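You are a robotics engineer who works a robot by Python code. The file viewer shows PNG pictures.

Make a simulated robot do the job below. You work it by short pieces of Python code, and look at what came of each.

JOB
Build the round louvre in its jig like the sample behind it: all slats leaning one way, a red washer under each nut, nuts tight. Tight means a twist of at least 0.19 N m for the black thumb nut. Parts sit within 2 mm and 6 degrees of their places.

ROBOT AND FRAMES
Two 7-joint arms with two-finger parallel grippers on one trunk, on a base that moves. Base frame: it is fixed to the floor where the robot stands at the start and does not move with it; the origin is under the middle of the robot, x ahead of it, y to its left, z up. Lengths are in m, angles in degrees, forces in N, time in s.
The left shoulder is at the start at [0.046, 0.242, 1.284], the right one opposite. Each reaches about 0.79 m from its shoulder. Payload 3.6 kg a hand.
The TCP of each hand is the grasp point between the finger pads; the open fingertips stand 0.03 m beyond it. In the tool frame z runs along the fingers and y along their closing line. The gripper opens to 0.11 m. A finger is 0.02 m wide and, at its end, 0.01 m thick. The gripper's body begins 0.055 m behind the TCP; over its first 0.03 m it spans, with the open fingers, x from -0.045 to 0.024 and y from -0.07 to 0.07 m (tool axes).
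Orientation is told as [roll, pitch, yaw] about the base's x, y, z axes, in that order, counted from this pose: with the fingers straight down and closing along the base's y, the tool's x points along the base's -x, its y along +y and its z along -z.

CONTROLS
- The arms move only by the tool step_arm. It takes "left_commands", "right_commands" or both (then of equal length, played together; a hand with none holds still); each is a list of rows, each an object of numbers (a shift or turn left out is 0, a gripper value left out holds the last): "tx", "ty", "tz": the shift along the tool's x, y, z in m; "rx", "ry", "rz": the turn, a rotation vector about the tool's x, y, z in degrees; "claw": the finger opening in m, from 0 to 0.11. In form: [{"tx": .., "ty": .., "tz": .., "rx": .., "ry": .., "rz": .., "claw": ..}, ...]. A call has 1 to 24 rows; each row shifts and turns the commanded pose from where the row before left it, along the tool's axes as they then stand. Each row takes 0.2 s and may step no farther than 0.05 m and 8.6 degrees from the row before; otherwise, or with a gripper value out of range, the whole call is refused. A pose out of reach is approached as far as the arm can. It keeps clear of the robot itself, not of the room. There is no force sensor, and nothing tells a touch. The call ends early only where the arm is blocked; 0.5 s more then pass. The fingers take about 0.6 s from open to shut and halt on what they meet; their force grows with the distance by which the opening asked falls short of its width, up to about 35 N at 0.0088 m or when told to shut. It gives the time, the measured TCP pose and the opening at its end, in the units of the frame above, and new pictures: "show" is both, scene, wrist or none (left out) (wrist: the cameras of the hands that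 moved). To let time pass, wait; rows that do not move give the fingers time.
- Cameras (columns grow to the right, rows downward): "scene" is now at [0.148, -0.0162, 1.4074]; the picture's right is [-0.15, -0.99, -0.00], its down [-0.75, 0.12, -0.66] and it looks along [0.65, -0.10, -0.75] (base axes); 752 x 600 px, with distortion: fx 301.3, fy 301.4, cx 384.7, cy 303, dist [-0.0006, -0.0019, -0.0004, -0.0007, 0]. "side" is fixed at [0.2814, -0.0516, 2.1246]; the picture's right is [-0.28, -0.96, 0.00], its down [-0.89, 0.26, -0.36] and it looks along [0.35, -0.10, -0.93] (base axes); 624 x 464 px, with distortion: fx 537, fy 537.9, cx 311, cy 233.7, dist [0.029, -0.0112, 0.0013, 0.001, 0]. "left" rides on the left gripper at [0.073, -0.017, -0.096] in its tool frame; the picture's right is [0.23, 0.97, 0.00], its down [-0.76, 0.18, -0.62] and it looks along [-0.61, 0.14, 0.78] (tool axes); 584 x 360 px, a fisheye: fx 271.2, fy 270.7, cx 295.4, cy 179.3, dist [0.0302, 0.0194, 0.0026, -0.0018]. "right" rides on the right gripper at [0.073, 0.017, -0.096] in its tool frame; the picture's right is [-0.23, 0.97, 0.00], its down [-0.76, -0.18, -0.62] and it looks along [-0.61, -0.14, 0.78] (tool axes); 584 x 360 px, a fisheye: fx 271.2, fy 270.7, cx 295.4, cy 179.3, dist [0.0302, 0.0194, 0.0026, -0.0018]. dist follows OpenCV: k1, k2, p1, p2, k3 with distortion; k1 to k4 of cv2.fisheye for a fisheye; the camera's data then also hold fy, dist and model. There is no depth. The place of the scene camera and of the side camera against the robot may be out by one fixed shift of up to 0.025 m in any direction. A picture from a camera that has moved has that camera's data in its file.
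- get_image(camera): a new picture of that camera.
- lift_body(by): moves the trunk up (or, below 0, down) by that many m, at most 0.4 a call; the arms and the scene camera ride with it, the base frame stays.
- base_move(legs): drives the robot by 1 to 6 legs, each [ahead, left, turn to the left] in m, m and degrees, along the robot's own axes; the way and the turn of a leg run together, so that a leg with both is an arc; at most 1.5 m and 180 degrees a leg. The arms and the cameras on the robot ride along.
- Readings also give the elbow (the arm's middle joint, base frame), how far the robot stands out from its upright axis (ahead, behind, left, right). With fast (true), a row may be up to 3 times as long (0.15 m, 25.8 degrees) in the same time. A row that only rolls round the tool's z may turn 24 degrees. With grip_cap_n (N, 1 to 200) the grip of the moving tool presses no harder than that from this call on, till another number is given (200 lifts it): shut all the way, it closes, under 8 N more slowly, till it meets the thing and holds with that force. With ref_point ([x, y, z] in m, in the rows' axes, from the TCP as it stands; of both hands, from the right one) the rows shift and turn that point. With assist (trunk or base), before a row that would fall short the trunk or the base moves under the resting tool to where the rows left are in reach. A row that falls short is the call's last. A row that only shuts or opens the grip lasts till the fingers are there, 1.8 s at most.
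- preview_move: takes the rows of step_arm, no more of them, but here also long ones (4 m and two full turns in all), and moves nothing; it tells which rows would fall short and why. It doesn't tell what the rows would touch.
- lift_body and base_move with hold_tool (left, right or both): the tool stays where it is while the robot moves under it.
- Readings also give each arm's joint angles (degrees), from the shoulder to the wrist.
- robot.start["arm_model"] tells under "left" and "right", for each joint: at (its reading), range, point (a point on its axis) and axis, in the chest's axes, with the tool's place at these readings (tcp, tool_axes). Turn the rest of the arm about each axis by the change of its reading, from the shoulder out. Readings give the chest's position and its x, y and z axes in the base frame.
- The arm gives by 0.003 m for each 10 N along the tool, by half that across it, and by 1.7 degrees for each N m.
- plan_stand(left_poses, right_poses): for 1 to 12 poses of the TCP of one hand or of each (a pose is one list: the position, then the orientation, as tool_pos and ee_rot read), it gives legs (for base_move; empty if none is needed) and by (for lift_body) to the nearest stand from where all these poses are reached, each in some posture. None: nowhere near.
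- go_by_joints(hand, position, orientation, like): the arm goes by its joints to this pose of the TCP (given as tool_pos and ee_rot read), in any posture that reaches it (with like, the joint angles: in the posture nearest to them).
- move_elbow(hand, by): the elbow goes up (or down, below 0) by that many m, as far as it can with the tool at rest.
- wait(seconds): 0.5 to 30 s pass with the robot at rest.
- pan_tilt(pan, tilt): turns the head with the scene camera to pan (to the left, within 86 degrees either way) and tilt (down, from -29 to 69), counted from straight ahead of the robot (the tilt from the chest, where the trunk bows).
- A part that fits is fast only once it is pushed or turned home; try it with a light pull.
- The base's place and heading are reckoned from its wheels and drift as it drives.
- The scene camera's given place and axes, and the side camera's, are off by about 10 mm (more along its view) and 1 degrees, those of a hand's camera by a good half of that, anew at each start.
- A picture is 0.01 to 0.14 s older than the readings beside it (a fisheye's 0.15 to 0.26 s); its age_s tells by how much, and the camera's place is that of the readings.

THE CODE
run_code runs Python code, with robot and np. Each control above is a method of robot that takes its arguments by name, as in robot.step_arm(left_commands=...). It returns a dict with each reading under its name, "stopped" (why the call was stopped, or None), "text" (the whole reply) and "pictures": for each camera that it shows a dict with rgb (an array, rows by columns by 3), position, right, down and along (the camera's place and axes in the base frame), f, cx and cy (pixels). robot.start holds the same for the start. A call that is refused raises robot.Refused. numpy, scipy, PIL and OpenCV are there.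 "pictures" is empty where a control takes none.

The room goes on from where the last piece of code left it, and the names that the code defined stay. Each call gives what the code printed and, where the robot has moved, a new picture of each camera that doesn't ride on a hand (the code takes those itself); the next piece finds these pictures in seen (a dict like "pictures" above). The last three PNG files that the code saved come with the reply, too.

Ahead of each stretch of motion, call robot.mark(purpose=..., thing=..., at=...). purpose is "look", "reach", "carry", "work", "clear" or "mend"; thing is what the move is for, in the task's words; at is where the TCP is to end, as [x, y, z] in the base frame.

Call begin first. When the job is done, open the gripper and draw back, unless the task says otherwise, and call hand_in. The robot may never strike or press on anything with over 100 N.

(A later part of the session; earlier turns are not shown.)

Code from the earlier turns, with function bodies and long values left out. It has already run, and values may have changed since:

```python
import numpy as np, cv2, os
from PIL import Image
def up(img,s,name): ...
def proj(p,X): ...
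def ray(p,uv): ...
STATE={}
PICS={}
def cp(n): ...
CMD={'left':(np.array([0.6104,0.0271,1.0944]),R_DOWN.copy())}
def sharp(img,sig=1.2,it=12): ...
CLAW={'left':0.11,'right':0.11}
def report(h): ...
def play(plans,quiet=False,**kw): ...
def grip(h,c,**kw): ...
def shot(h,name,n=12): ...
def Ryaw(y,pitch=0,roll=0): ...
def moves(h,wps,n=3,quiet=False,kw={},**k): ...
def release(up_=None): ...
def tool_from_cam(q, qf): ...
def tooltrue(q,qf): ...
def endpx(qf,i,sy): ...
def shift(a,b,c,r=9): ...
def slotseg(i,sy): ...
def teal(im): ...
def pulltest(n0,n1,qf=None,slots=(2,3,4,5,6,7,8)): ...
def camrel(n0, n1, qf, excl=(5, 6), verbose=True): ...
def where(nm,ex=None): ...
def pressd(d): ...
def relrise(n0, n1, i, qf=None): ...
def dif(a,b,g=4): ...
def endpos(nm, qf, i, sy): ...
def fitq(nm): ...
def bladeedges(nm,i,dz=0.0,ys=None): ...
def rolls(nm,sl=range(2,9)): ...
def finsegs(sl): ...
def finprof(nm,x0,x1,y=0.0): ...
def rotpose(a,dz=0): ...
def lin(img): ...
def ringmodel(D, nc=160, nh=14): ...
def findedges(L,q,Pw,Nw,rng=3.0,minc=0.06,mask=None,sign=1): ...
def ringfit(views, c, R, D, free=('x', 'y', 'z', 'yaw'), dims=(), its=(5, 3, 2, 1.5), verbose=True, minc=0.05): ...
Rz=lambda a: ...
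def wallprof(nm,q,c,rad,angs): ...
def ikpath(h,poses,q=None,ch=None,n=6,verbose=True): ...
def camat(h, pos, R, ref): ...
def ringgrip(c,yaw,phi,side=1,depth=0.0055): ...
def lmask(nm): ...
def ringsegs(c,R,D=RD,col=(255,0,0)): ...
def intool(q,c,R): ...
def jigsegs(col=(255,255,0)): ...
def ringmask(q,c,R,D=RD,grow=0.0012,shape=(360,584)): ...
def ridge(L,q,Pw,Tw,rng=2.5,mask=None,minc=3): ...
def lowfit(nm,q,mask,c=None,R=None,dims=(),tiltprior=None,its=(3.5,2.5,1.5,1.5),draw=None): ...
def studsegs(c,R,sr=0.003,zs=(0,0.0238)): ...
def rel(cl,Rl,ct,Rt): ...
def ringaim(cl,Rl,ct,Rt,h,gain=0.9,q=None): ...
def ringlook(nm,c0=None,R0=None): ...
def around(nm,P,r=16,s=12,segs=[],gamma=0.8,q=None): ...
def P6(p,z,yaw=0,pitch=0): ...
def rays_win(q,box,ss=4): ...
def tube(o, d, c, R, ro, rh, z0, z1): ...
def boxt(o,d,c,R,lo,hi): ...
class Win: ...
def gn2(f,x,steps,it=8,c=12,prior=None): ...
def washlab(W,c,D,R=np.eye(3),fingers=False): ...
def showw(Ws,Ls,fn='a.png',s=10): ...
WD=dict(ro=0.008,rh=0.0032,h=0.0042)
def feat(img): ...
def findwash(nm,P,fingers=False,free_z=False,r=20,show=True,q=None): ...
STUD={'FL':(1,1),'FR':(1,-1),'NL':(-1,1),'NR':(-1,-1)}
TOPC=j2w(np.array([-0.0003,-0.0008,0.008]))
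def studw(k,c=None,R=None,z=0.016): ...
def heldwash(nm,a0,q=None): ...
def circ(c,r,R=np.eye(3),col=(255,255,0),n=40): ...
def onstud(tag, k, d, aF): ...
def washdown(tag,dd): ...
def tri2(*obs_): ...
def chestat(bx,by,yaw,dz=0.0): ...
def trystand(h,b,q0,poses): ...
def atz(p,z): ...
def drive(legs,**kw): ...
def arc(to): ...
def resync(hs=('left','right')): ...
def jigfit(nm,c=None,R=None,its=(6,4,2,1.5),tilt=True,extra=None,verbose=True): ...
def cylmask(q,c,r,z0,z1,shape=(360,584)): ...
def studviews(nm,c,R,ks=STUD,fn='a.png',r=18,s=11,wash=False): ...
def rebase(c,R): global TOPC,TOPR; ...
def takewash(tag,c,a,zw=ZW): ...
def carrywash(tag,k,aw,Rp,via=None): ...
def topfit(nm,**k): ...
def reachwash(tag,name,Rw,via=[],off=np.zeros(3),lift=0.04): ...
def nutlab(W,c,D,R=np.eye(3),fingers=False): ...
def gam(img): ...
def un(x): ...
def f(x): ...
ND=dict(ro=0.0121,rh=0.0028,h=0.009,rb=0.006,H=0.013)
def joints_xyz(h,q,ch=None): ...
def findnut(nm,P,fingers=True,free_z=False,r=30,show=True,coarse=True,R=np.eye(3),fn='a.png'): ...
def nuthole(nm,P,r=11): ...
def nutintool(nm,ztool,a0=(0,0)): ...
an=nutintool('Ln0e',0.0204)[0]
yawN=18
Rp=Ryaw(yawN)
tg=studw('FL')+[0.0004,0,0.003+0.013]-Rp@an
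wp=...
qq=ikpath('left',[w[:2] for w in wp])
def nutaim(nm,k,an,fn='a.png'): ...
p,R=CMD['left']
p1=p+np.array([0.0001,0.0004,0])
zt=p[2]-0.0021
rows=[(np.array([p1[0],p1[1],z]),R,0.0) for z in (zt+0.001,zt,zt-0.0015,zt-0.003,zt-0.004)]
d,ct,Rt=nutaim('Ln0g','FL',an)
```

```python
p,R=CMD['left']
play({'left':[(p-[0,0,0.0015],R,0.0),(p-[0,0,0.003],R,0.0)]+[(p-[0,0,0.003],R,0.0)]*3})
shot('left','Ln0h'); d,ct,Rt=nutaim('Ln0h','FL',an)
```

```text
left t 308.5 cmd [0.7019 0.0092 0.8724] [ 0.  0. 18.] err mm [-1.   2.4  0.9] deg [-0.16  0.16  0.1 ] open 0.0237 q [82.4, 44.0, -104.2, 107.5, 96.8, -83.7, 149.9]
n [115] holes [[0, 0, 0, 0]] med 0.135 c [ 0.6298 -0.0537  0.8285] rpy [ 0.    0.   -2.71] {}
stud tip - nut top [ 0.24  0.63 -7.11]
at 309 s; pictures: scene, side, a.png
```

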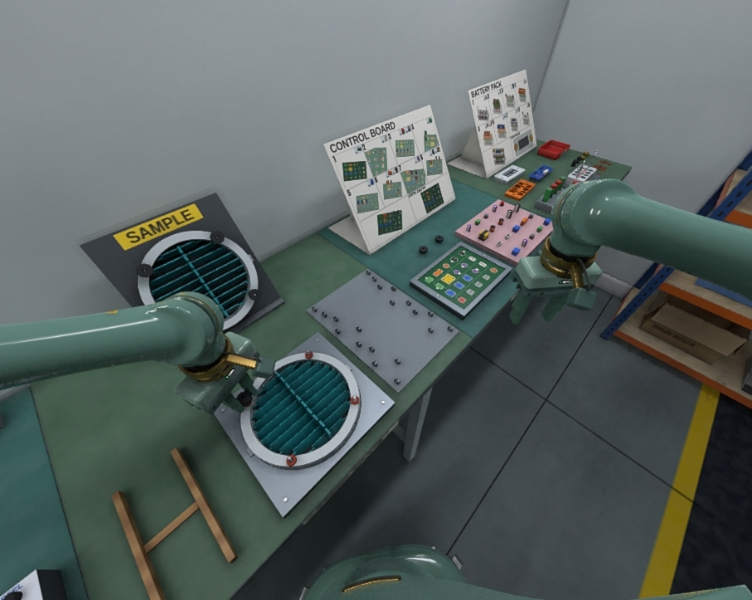

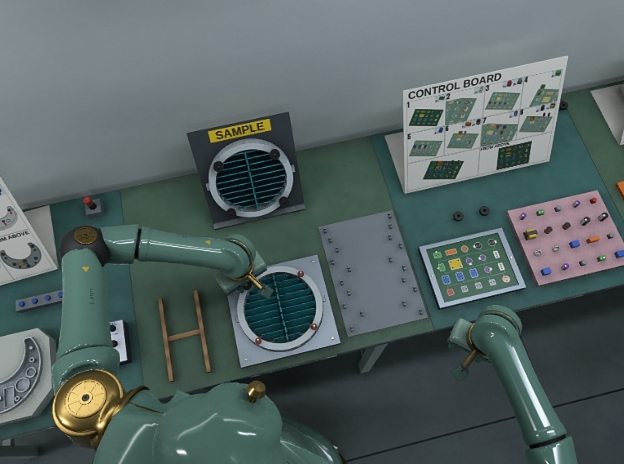

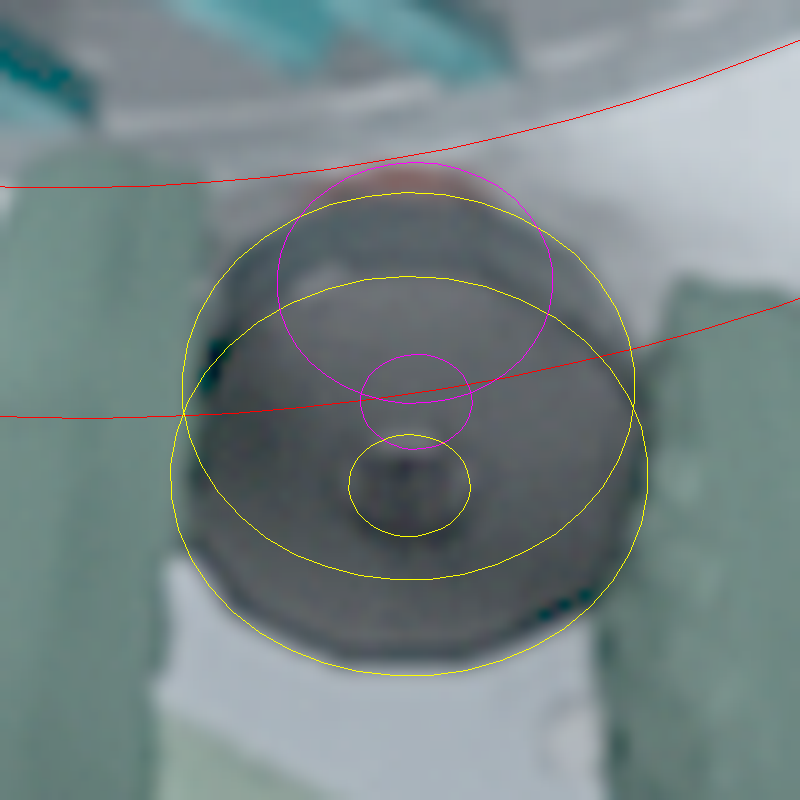

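```python
def turnposes(h,ang,a,feed=0.0,claw=None,step=24.0,claw_end=None):
    # clockwise from above for ang>0, about the tool point a; feed downward
    p,R=CMD[h]; c=p+R@np.array([a[0],a[1],0]); 
    n=int(np.ceil(abs(ang)/step))+1
    w=np.ones(n); w[0]=w[-1]=0.5 if n>2 else 1
    s=np.cumsum(w)/w.sum(); out=[]
    for f_ in s:
        Rn_=Rz(-ang*f_)@R; out.append((c-Rn_@np.array([a[0],a[1],0])-[0,0,feed*f_],Rn_,CLAW[h] if claw is None else claw))
    return out
GN=0.0203
p,R=CMD['left']
robot.mark(purpose='work',thing='black thumb nut: screw on',at=(p-[0,0,0.002]).tolist())
play({'left':[(p-[0,0,0.0008],R,GN)]},quiet=True)
rows=turnposes('left',300,an,feed=0.001,claw=GN)
play({'left':rows+[rows[-1]]*3},fast=True)
shot('left','Ln0i'); d,ct,Rt=nutaim('Ln0i','FL',an); up(sharp(PICS['Ln0i']['rgb'],1.2),2,'b.png')
```

```text
left t 312.6 cmd [0.7029 0.0089 0.8706] [ 0.  0. 78.] err mm [-0.7  1.   0.7] deg [-0.08  0.12 -0.2 ] open 0.0236 q [74.6, 44.8, -94.4, 107.2, 96.0, -90.8, -149.7]
n [124] holes [[0, 0, 0, 0]] med 0.103 c [ 0.6296 -0.0539  0.8288] rpy [ 0.    0.   -2.75] {}
stud tip - nut top [ 0.55  0.83 -5.92]
at 313 s; pictures: scene, side, a.png, b.png
```

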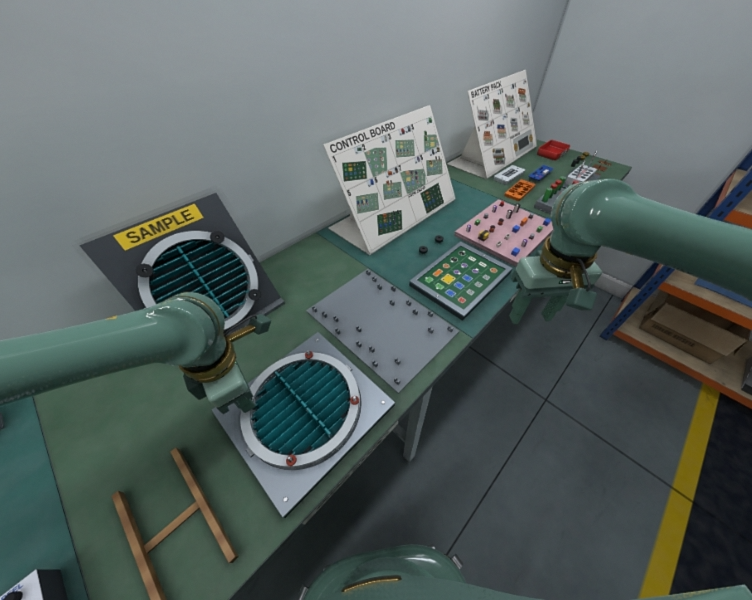

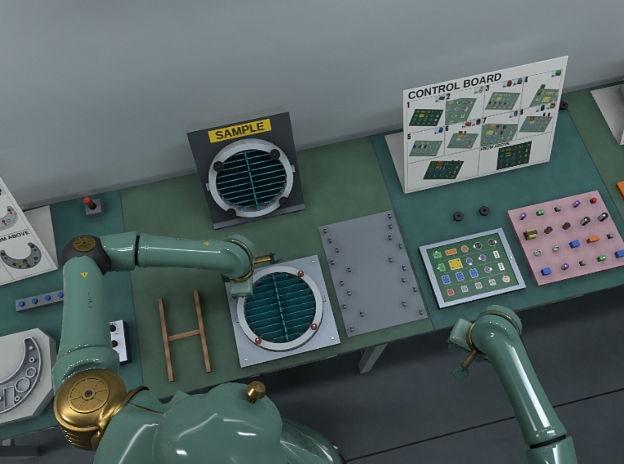

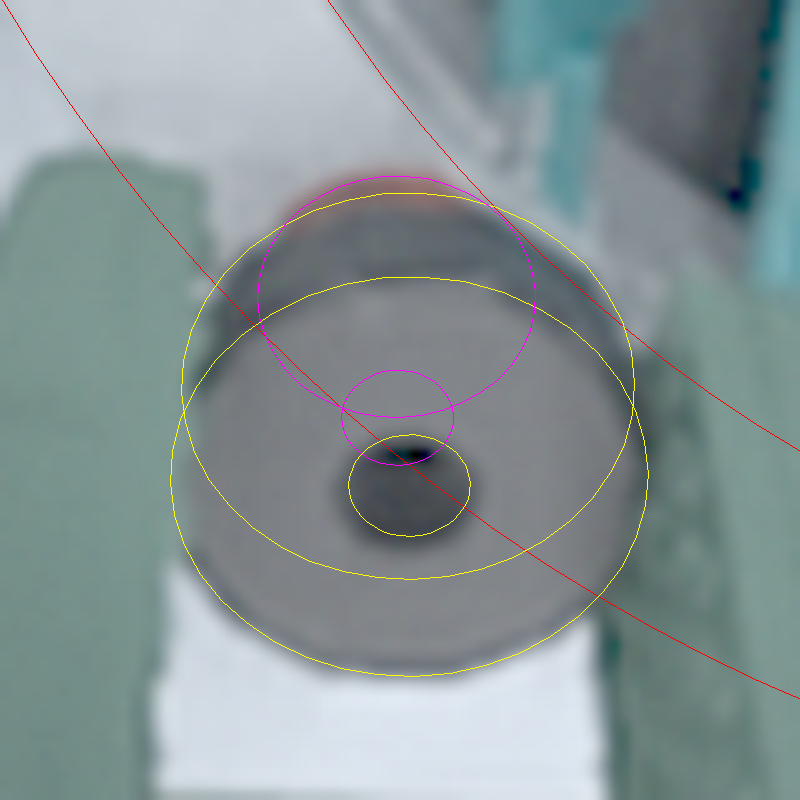

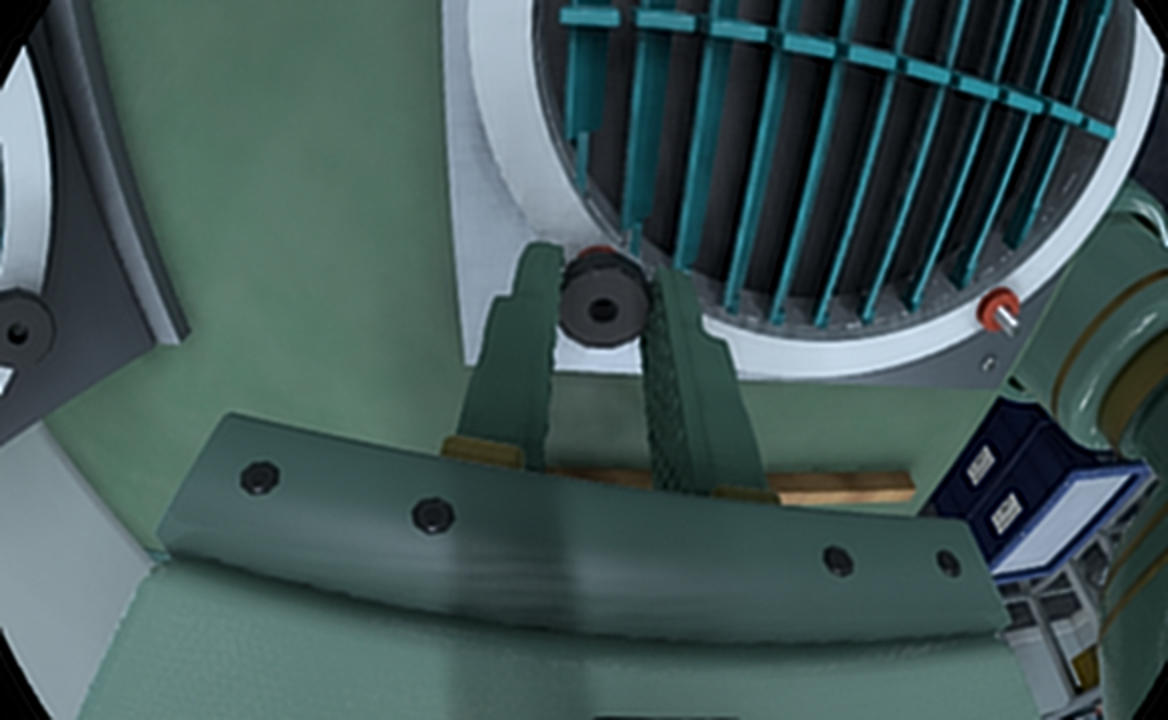

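```python
import time
shot('left','n1c')
Image.fromarray(PICS['n1c']['rgb']).resize((1168,720),Image.LANCZOS).save('b.png')
a_,ar=nutintool('n1c',an[2],an[:2]); print(an,a_,ar)
d,ct,Rt=nutaim('n1c','FL',a_)
print(ct,TOPC,ND,WD)
report('left')
print(STATE["left joints allow a turn about the tool's z of"])
```

```text
[-0.0009  0.0004  0.0204] [-0.0015  0.0004  0.0204] 110.7849927849928
n [124] holes [[0, 0, 0, 0]] med 0.097 c [ 0.6296 -0.0539  0.8288] rpy [ 0.    0.   -2.82] {}
stud tip - nut top [ 0.5   0.2  -5.92]
[ 0.6296 -0.0539  0.8288] [ 0.6294 -0.0562  0.8291] {'ro': 0.0122, 'rh': 0.0031, 'h': 0.009, 'rb': 0.006, 'H': 0.013} {'ro': 0.008, 'rh': 0.0032, 'h': 0.0042}
left t 312.6 cmd [0.7029 0.0089 0.8706] [ 0.  0. 78.] err mm [-0.7  1.   0.7] deg [-0.08  0.12 -0.2 ] open 0.0236 q [74.6, 44.8, -94.4, 107.2, 96.0, -90.8, -149.7]
[20.0, -320.0]
at 313 s; pictures: b.png, a.png
```

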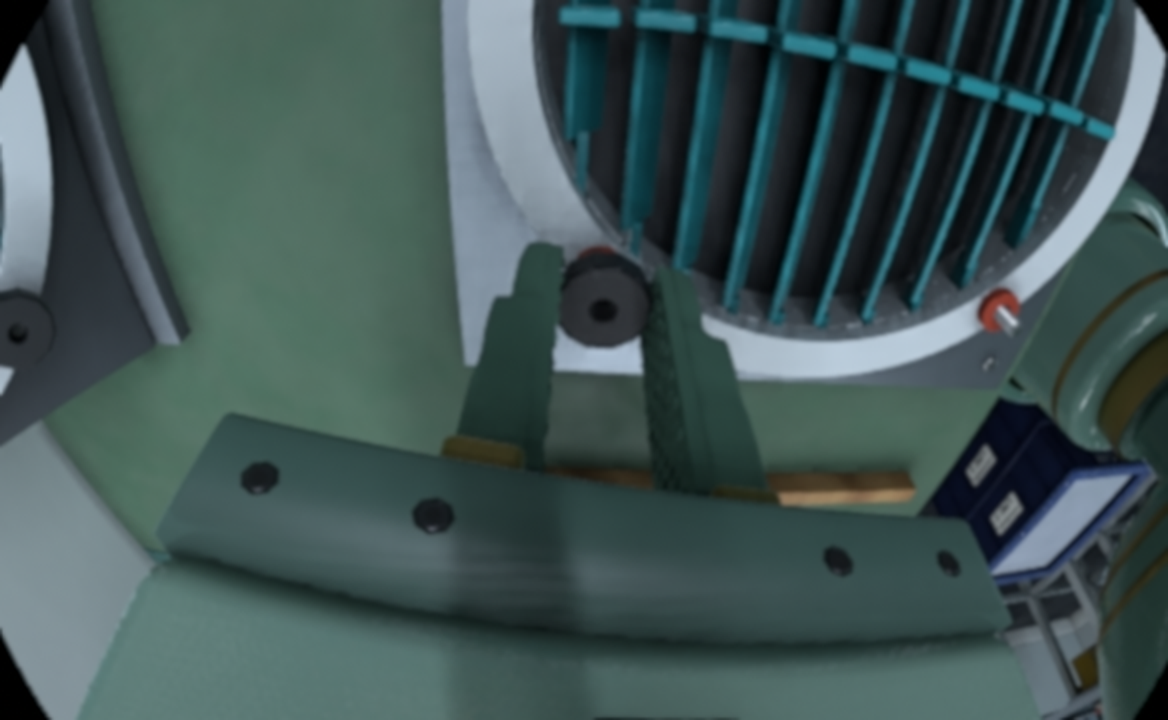

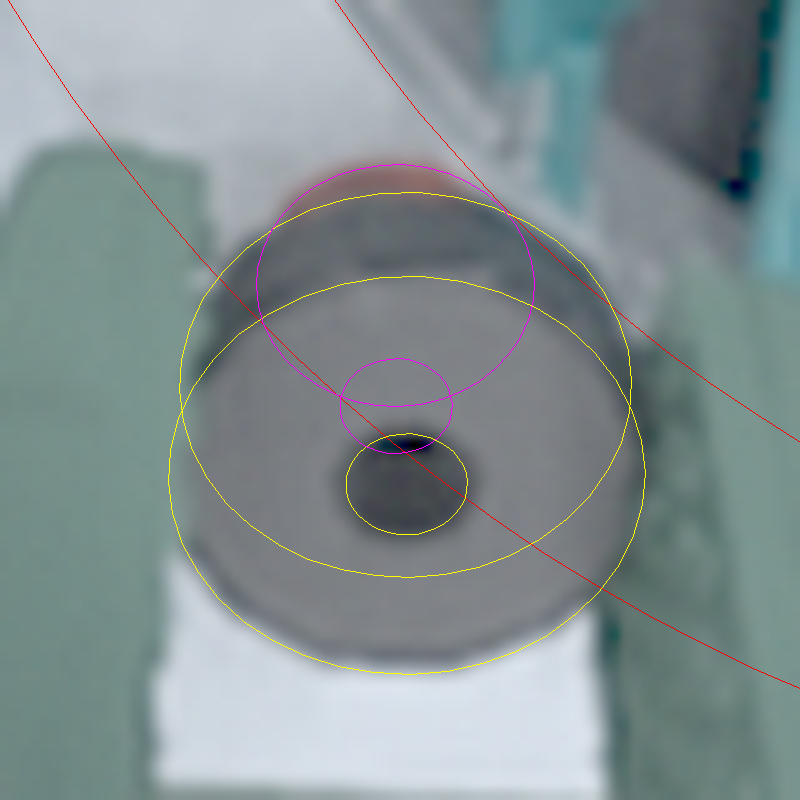

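```python
an=np.array([-0.0012,0.0004,0.0204])
robot.mark(purpose='work',thing='black thumb nut on the far left stud',at=[float(v) for v in CMD['left'][0]])
def regrip(h,a,ang=300,dz=0.0,op=0.036):
    grip(h,op)
    ps=turnposes(h,-ang,a,dz)
    play({h:ps},quiet=True,fast=True)
    grip(h,GN)
regrip('left',an)
shot('left','n1d')
a_,ar=nutintool('n1d',an[2],an[:2]); print(an,a_,ar)
d,ct,Rt=nutaim('n1d','FL',a_)
c_,a2=findnut('n1d',PICS['n1d']['tcp']+PICS['n1d']['R']@a_,free_z=True,coarse=False,fn='b.png')
```

```text
left t 313.3 cmd [0.7029 0.0089 0.8706] [ 0.  0. 78.] err mm [-0.7  1.5  0. ] deg [-0.08  0.12 -0.3 ] open 0.0357 q [74.4, 44.7, -94.4, 107.0, 95.9, -90.7, -149.9]
left t 317.4 cmd [0.7017 0.0094 0.8706] [ 0.  0. 18.] err mm [-0.7 -0.1 -1.5] deg [-0.06 -0.13 -0.  ] open 0.0248 q [81.4, 43.6, -104.0, 106.8, 96.0, -83.7, 149.8]
[-0.0012  0.0004  0.0204] [-0.0035  0.0006  0.0204] 66.72043010752691
n [112] holes [[0, 0, 0, 0]] med 0.136 c [ 0.6301 -0.0547  0.8283] rpy [ 0.    0.   -2.68] {}
stud tip - nut top [-1.73 -0.21 -3.89]
n1d nut [0.7021 0.0105 0.8501] in tool [-1.16  0.36 18.56] rms 10.1
at 317 s; pictures: scene, side, a.png, b.png
```

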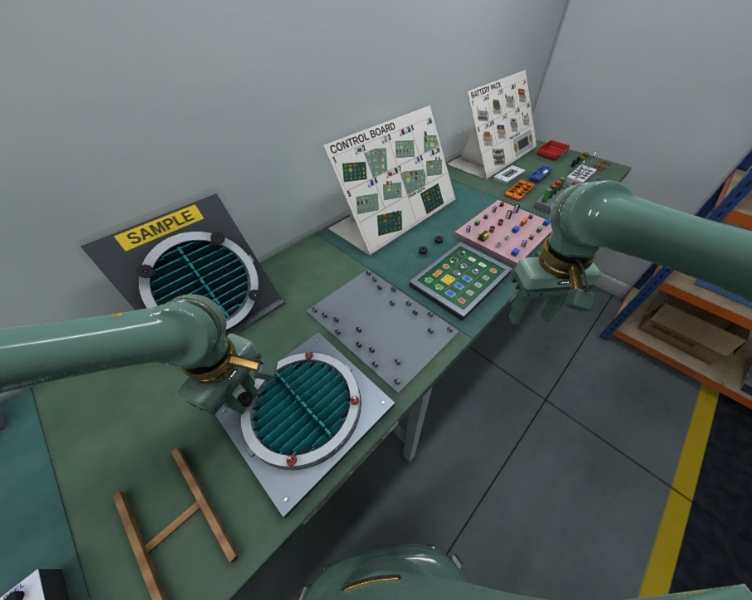

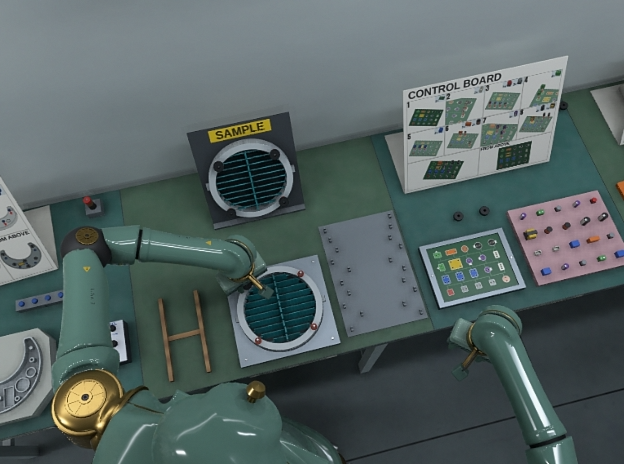

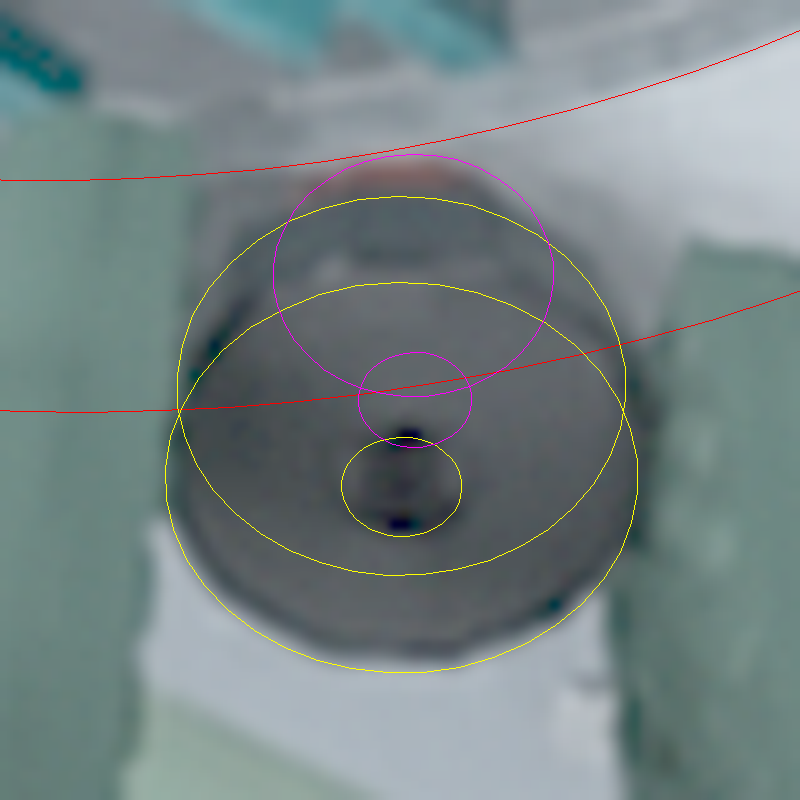

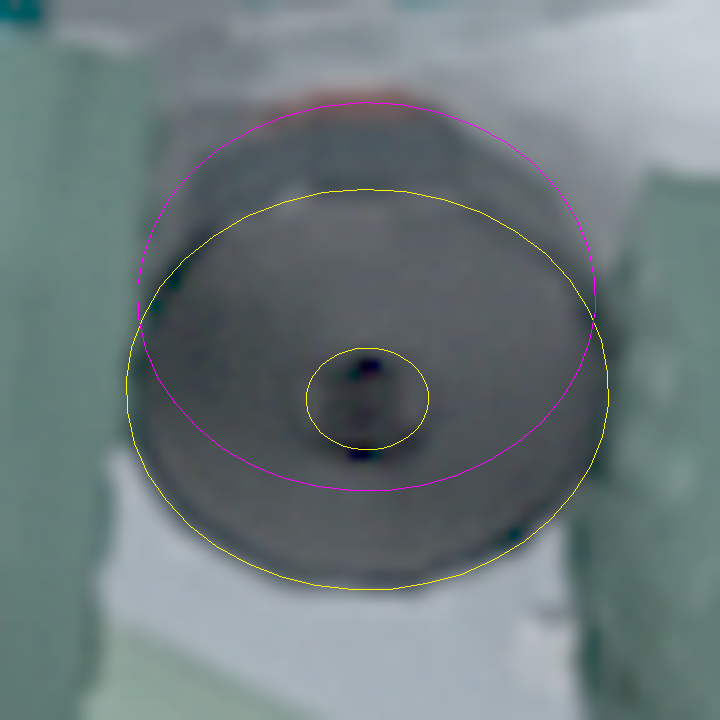

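```python
def meas(h,nm,k,z0=0.019):
    shot(h,nm); q=cp(nm); tp,tR=q['T']
    c_,a2=findnut(nm,tp+tR@np.array([-0.0012,0.0004 if h=='left' else 0,z0]),free_z=True,coarse=False,fn='b.png')
    d,ct,Rt=nutaim(nm,k,a2)
    return a2,d
ps=turnposes('left',300,an,0.0008)
play({'left':ps+[ps[-1]]},fast=True)
a2,d=meas('left','n1e','FL')
```

```text
left t 320.5 cmd [0.7029 0.0089 0.8698] [ 0.  0. 78.] err mm [-1.8  1.3 -0.3] deg [-0.06  0.22 -0.2 ] open 0.0248 q [74.5, 44.5, -94.8, 106.7, 95.7, -90.1, -150.2]
n1e nut [0.7019 0.012  0.8499] in tool [-1.7   0.32 18.84] rms 10.4
few ridges 14
n [11] holes [[0, 0, 0, 0]] med 0.492 c [ 0.6298 -0.0572  0.8265] rpy [ 0.    0.   -2.91] {}
stud tip - nut top [ 0.59 -3.46 -7.48]
at 320 s; pictures: scene, side, b.png, a.png
```

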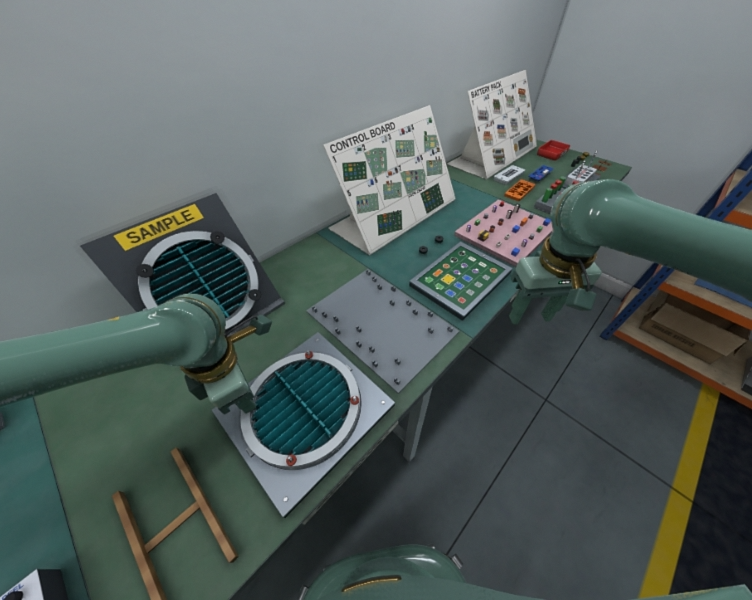

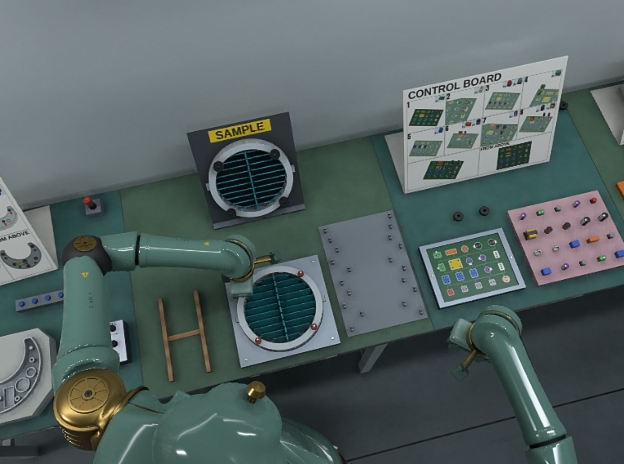

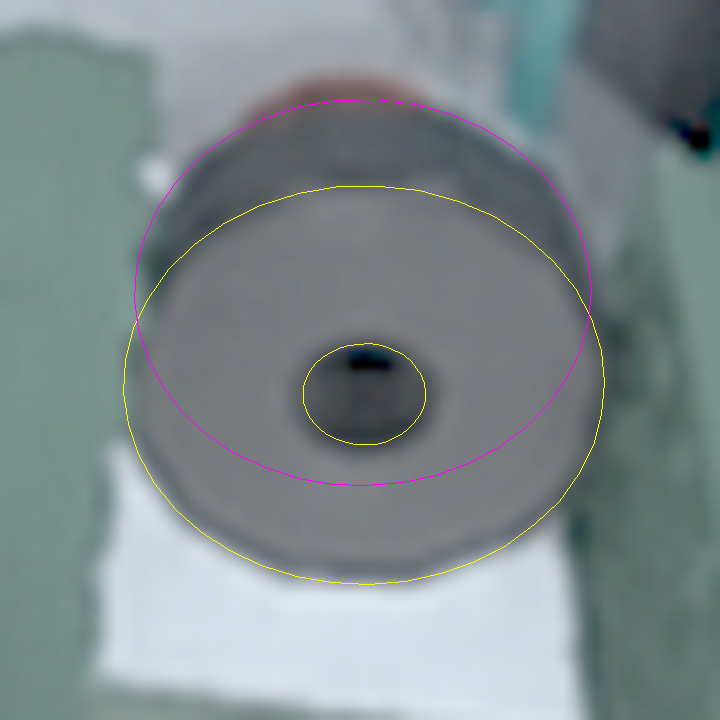

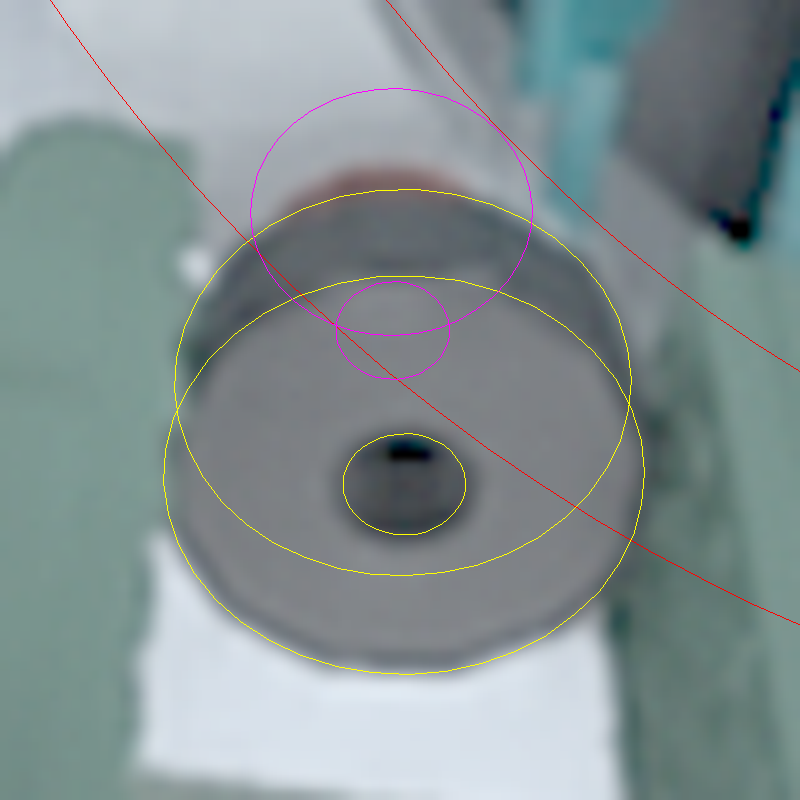

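```python
def nutaim(nm,k,an,fn='a.png',its=(8,4,2,1.5)):
    q=cp(nm); tp,tR=q['T']; cn=tp+tR@an
    ct,Rt=jigfit(nm,its=its,extra=cylmask(q,cn,0.0145,-0.014,0.001))
    d=studw(k,ct,Rt)-cn; print('stud tip - nut top',np.round(d*1000,2))
    segs=ringsegs(ct,Rt)[:2]+[circ(cn,ND['ro']),circ(cn,ND['rh']),circ(cn-[0,0,ND['h']],ND['ro'])]
    for kk in STUD: segs+=[circ(studw(kk,ct,Rt,0.001),0.008,col=(255,0,255)),circ(studw(kk,ct,Rt,0.014),0.003,col=(255,0,255))]
    Image.fromarray(around(nm,cn-[0,0,0.008],r=40,s=10,segs=segs,gamma=0.42)).save(fn)
    return d,ct,Rt
for nm in ['n1c','n1e']:
    q=cp(nm); tp,tR=q['T']
    c_,a2=findnut(nm,tp+tR@np.array([-0.0012,0.0004,0.0195]),free_z=True,coarse=False,show=False)
    d,ct,Rt=nutaim(nm,'FL',a2)
    print('ring in tool',np.round(tR.T@(ct-tp)*1000,2))
A=PICS['n1c']['rgb'][90:200,240:360];B=PICS['n1e']['rgb'][90:200,240:360]
im=np.hstack([A,B]); im=(255*(im/255.)**0.45).astype(np.uint8)
Image.fromarray(im).resize((240*6,110*6),Image.BICUBIC).save('b.png')
```

```text
n1c nut [0.7019 0.0117 0.8505] in tool [-1.49  0.3  20.71] rms 10.4
n [124] holes [[0, 0, 0, 0]] med 0.097 c [ 0.6296 -0.0539  0.8288] rpy [ 0.    0.   -2.82] {}
stud tip - nut top [ 0.4   0.22 -5.61]
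ring in tool [77.82 57.01 42.58]
n1e nut [0.7019 0.0118 0.8501] in tool [-1.6   0.27 18.69] rms 10.5
n [117] holes [[0, 0, 0, 0]] med 0.074 c [ 0.6231 -0.0452  0.829 ] rpy [ 0.    0.   -2.91] {}
stud tip - nut top [-6.11  8.63 -5.1 ]
ring in tool [70.82 65.18 40.11]
at 320 s; pictures: a.png, b.png
```

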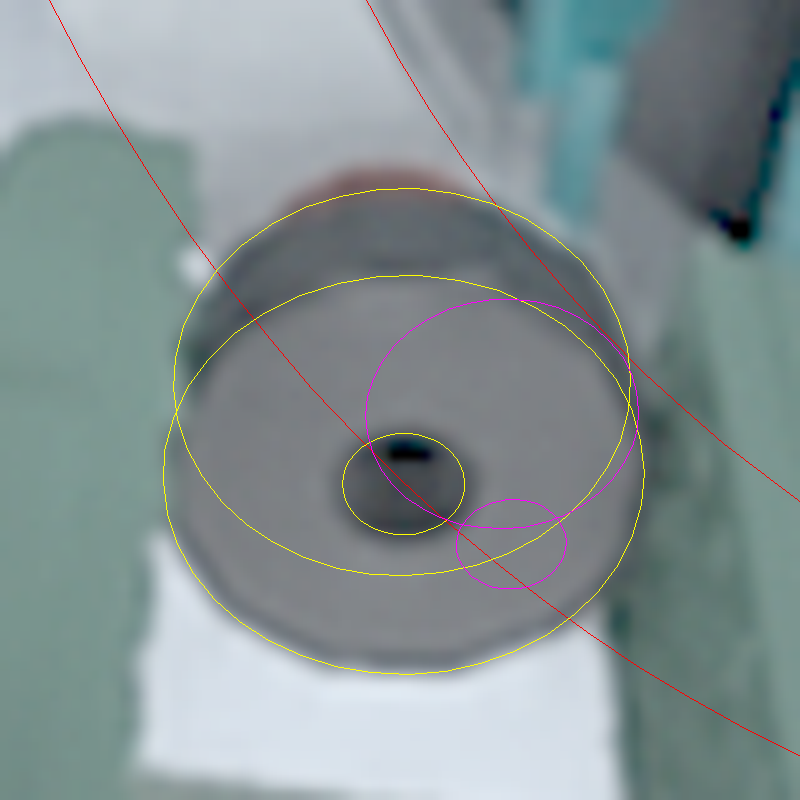

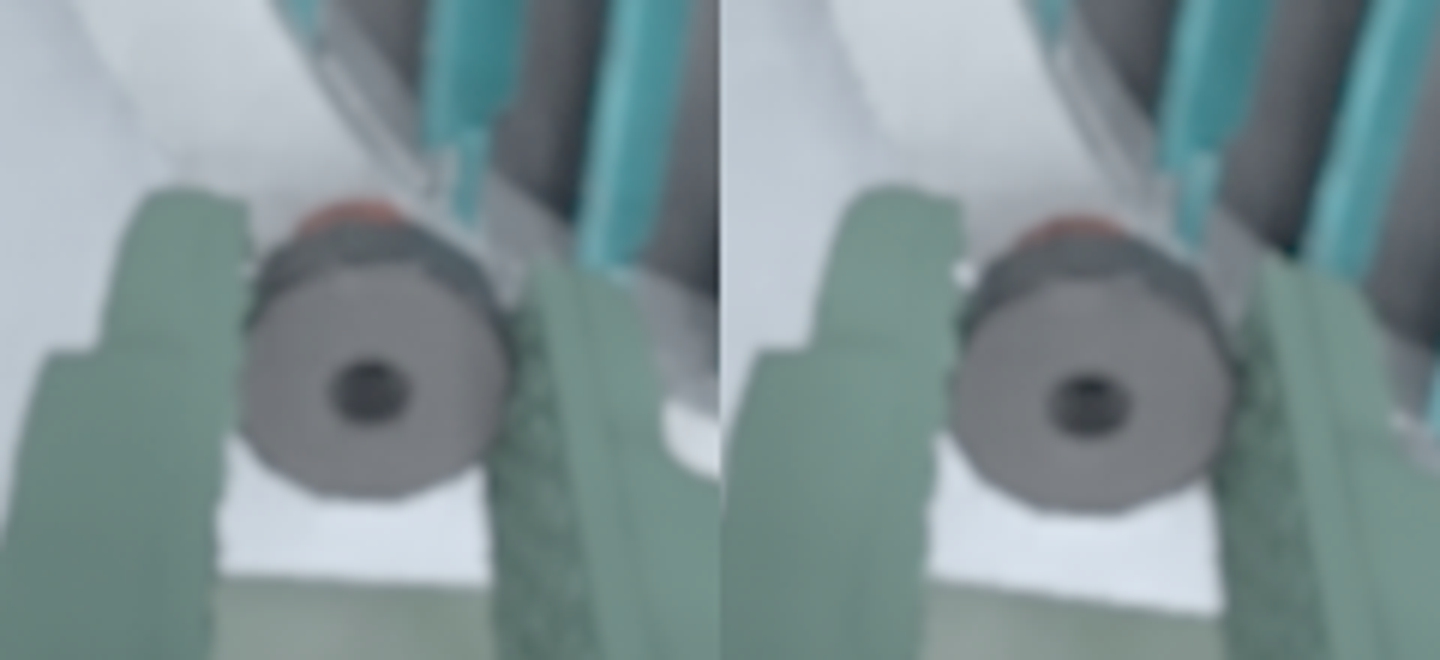

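```python
a2,d=meas('left','n1f','FL')
q=cp('n1f'); print(PICS['n1f'].get('age_s'))
A=PICS['n1c']['rgb'][90:200,240:360];B=PICS['n1f']['rgb'][90:200,240:360]
im=np.hstack([A,B]); im=(255*(im/255.)**0.45).astype(np.uint8)
Image.fromarray(im).resize((240*6,110*6),Image.BICUBIC).save('b.png')
```

```text
n1f nut [0.7019 0.0119 0.85  ] in tool [-1.66  0.31 18.78] rms 10.5
n [117] holes [[0, 0, 0, 0]] med 0.063 c [ 0.6231 -0.0452  0.829 ] rpy [ 0.  0. -3.] {}
stud tip - nut top [-5.99  8.46 -5.01]
0.227
at 320 s; pictures: a.png, b.png
```

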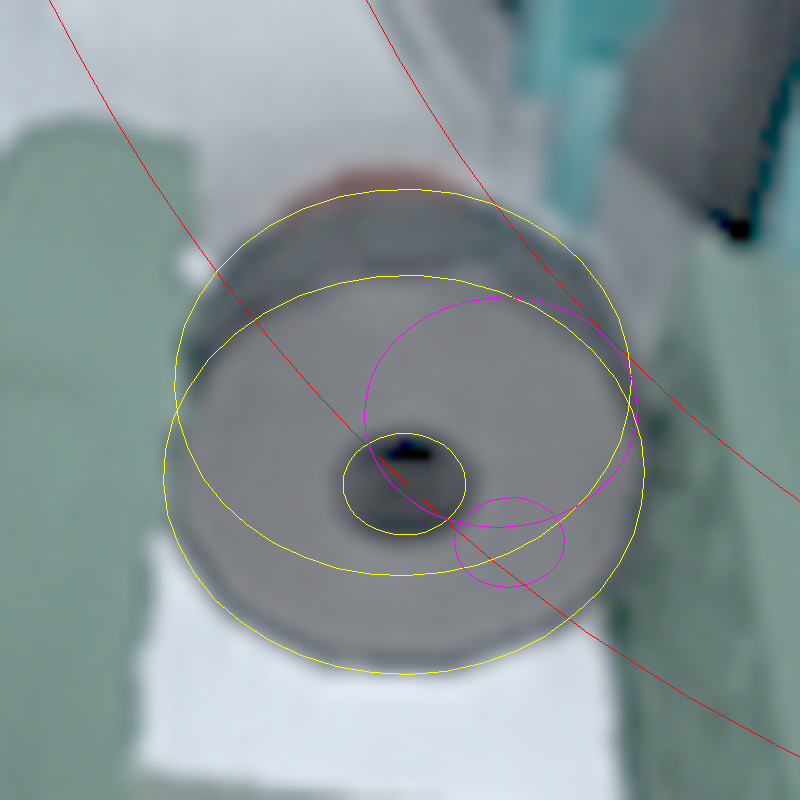

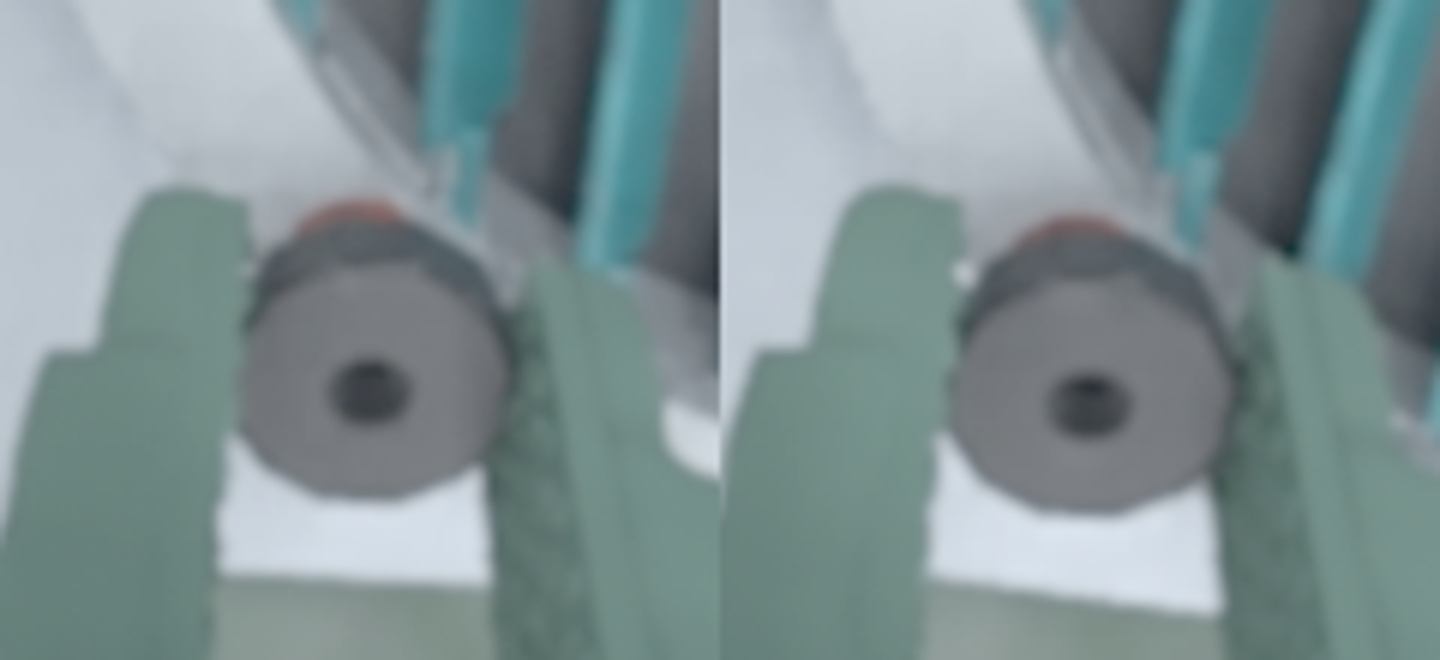

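```python
an=np.array([-0.0014,0.0003,0.0195])
def stroke(h,a,feed,nm,k,ang=300,dz=0.0,fn=None):
    regrip(h,a,ang,dz)
    ps=turnposes(h,ang,a,feed)
    play({h:ps+[ps[-1]]*3},fast=True)
    return meas(h,nm,k)
a2,d=stroke('left',an,0.0006,'n1g','FL',dz=-0.0003)
```

```text
left t 321.2 cmd [0.7029 0.0089 0.8698] [ 0.  0. 78.] err mm [-1.4  0.9 -0.7] deg [-0.06  0.22 -0.3 ] open 0.036 q [74.4, 44.5, -94.8, 106.6, 95.7, -90.1, -150.3]
left t 324.9 cmd [0.7016 0.0096 0.8701] [ 0.  0. 18.] err mm [ 0.3  0.1 -0.7] deg [-0.   -0.32  0.1 ] open 0.0246 q [81.8, 43.6, -104.4, 107.0, 95.8, -83.4, 150.2]
left t 328.4 cmd [0.7029 0.0089 0.8695] [ 0.  0. 78.] err mm [-2.5 -0.3 -1.7] deg [-0.37  0.18 -0.2 ] open 0.0237 q [73.2, 44.6, -93.3, 106.9, 95.2, -90.7, -150.1]
n1g nut [0.7019 0.0121 0.8489] in tool [-3.93 -0.   18.8 ] rms 12.6
few ridges 23
n [122] holes [[0, 0, 0, 0]] med 0.086 c [ 0.6297 -0.0533  0.8289] rpy [ 0.    0.   -2.91] {}
stud tip - nut top [ 0.51  0.23 -4.  ]
at 328 s; pictures: scene, side, b.png, a.png
```

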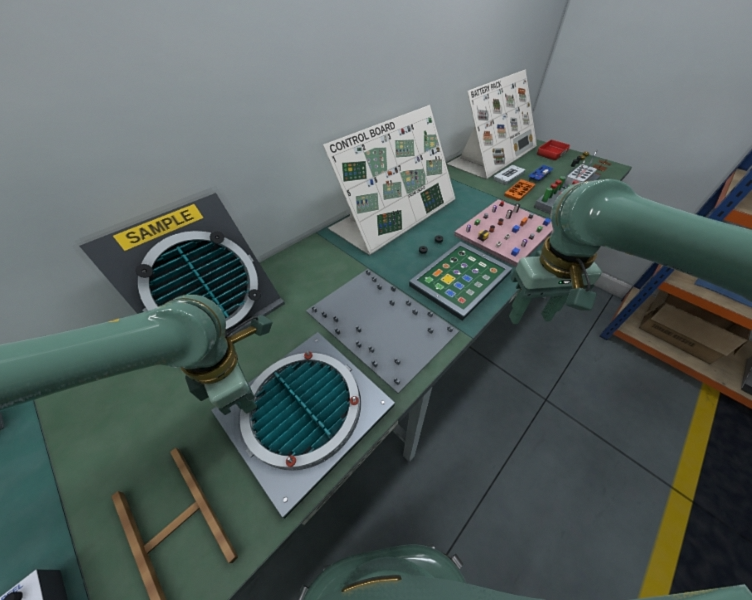

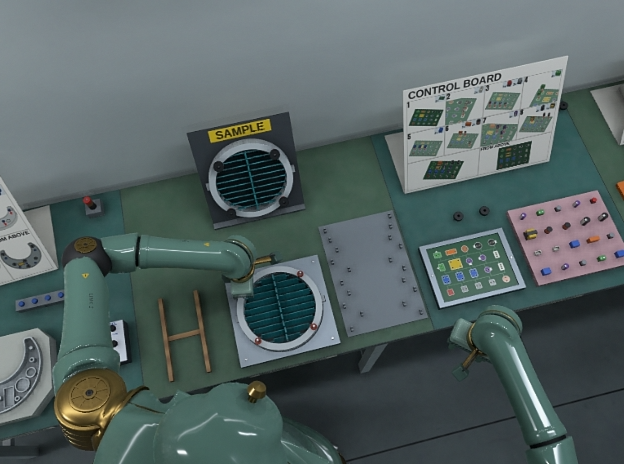

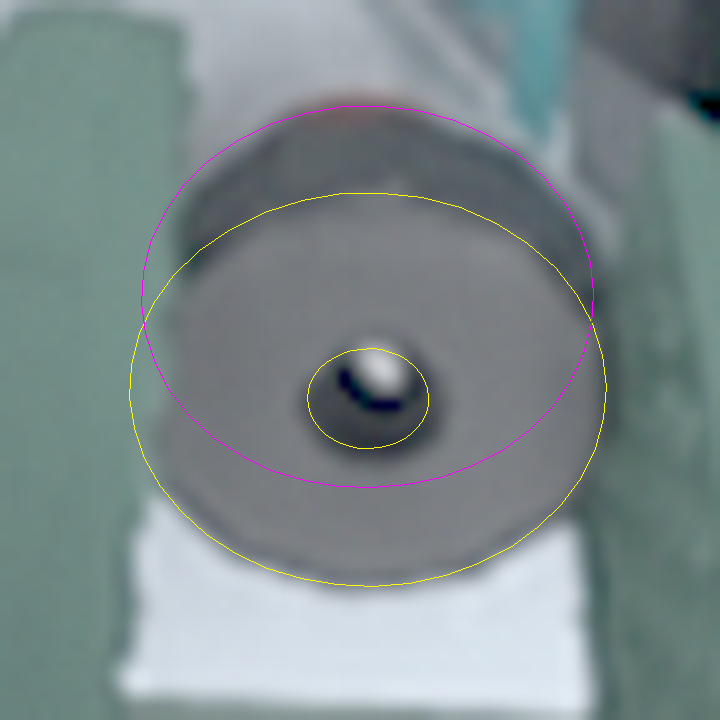

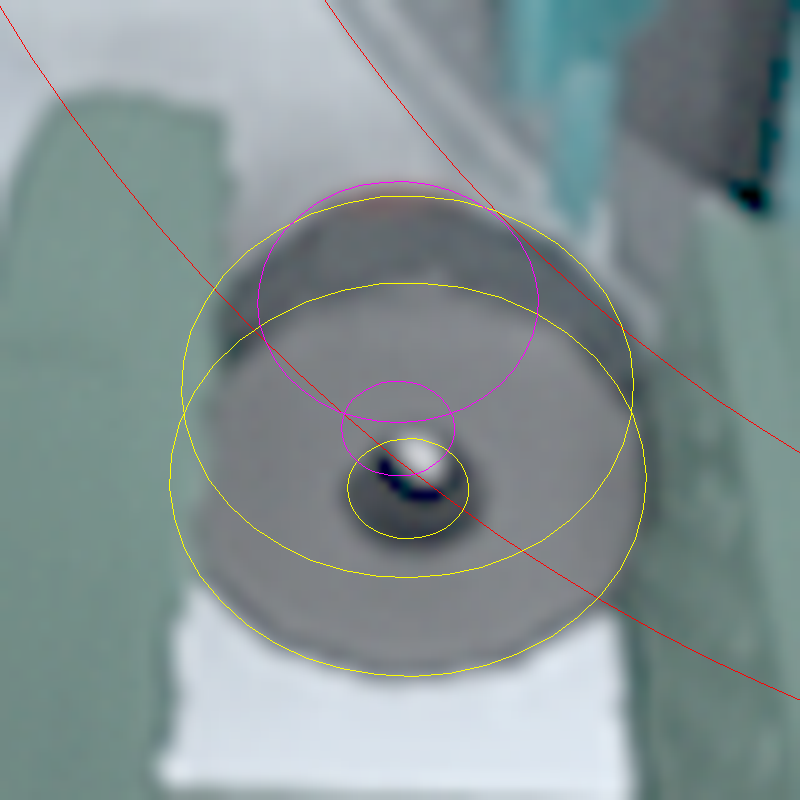

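```python
for k in ['robot x, y, heading','chest position','chest axes','left_tool_pos','left_ee_rot','right_tool_pos','trunk travel left (down, up)']: print(k,STATE[k])
for n in ['n1c','n1f','n1g']: print(n,PICS[n]['base'],PICS[n]['q'])
im=np.hstack([PICS[n]['rgb'][100:200,250:350] for n in ['n1c','n1f','n1g']]); im=(255*(im/255.)**0.45).astype(np.uint8)
Image.fromarray(im).resize((300*5,100*5),Image.BICUBIC).save('b.png')
Image.fromarray(PICS['n1g']['rgb']).resize((1168,720),Image.LANCZOS).save('a.png')
```

```text
robot x, y, heading [0.2474, 0.1303, -40.2]
chest position [0.2803, 0.1035, 1.2354]
chest axes [[0.7612, -0.6394, -0.1084], [0.6432, 0.7657, 0.0006], [0.0826, -0.0702, 0.9941]]
left_tool_pos [0.7004, 0.0086, 0.8678]
left_ee_rot [0.1, 0.4, 77.8]
right_tool_pos [0.3901, -0.4203, 0.9591]
trunk travel left (down, up) [-0.348, 0.415]
n1c [0.2475, 0.1303, -40.2] [74.6, 44.8, -94.4, 107.2, 96.0, -90.8, -149.7]
n1f [0.2475, 0.1303, -40.2] [74.5, 44.5, -94.8, 106.7, 95.7, -90.1, -150.2]
n1g [0.2474, 0.1303, -40.2] [73.2, 44.6, -93.3, 106.9, 95.2, -90.7, -150.1]
at 328 s; pictures: b.png, a.png
```

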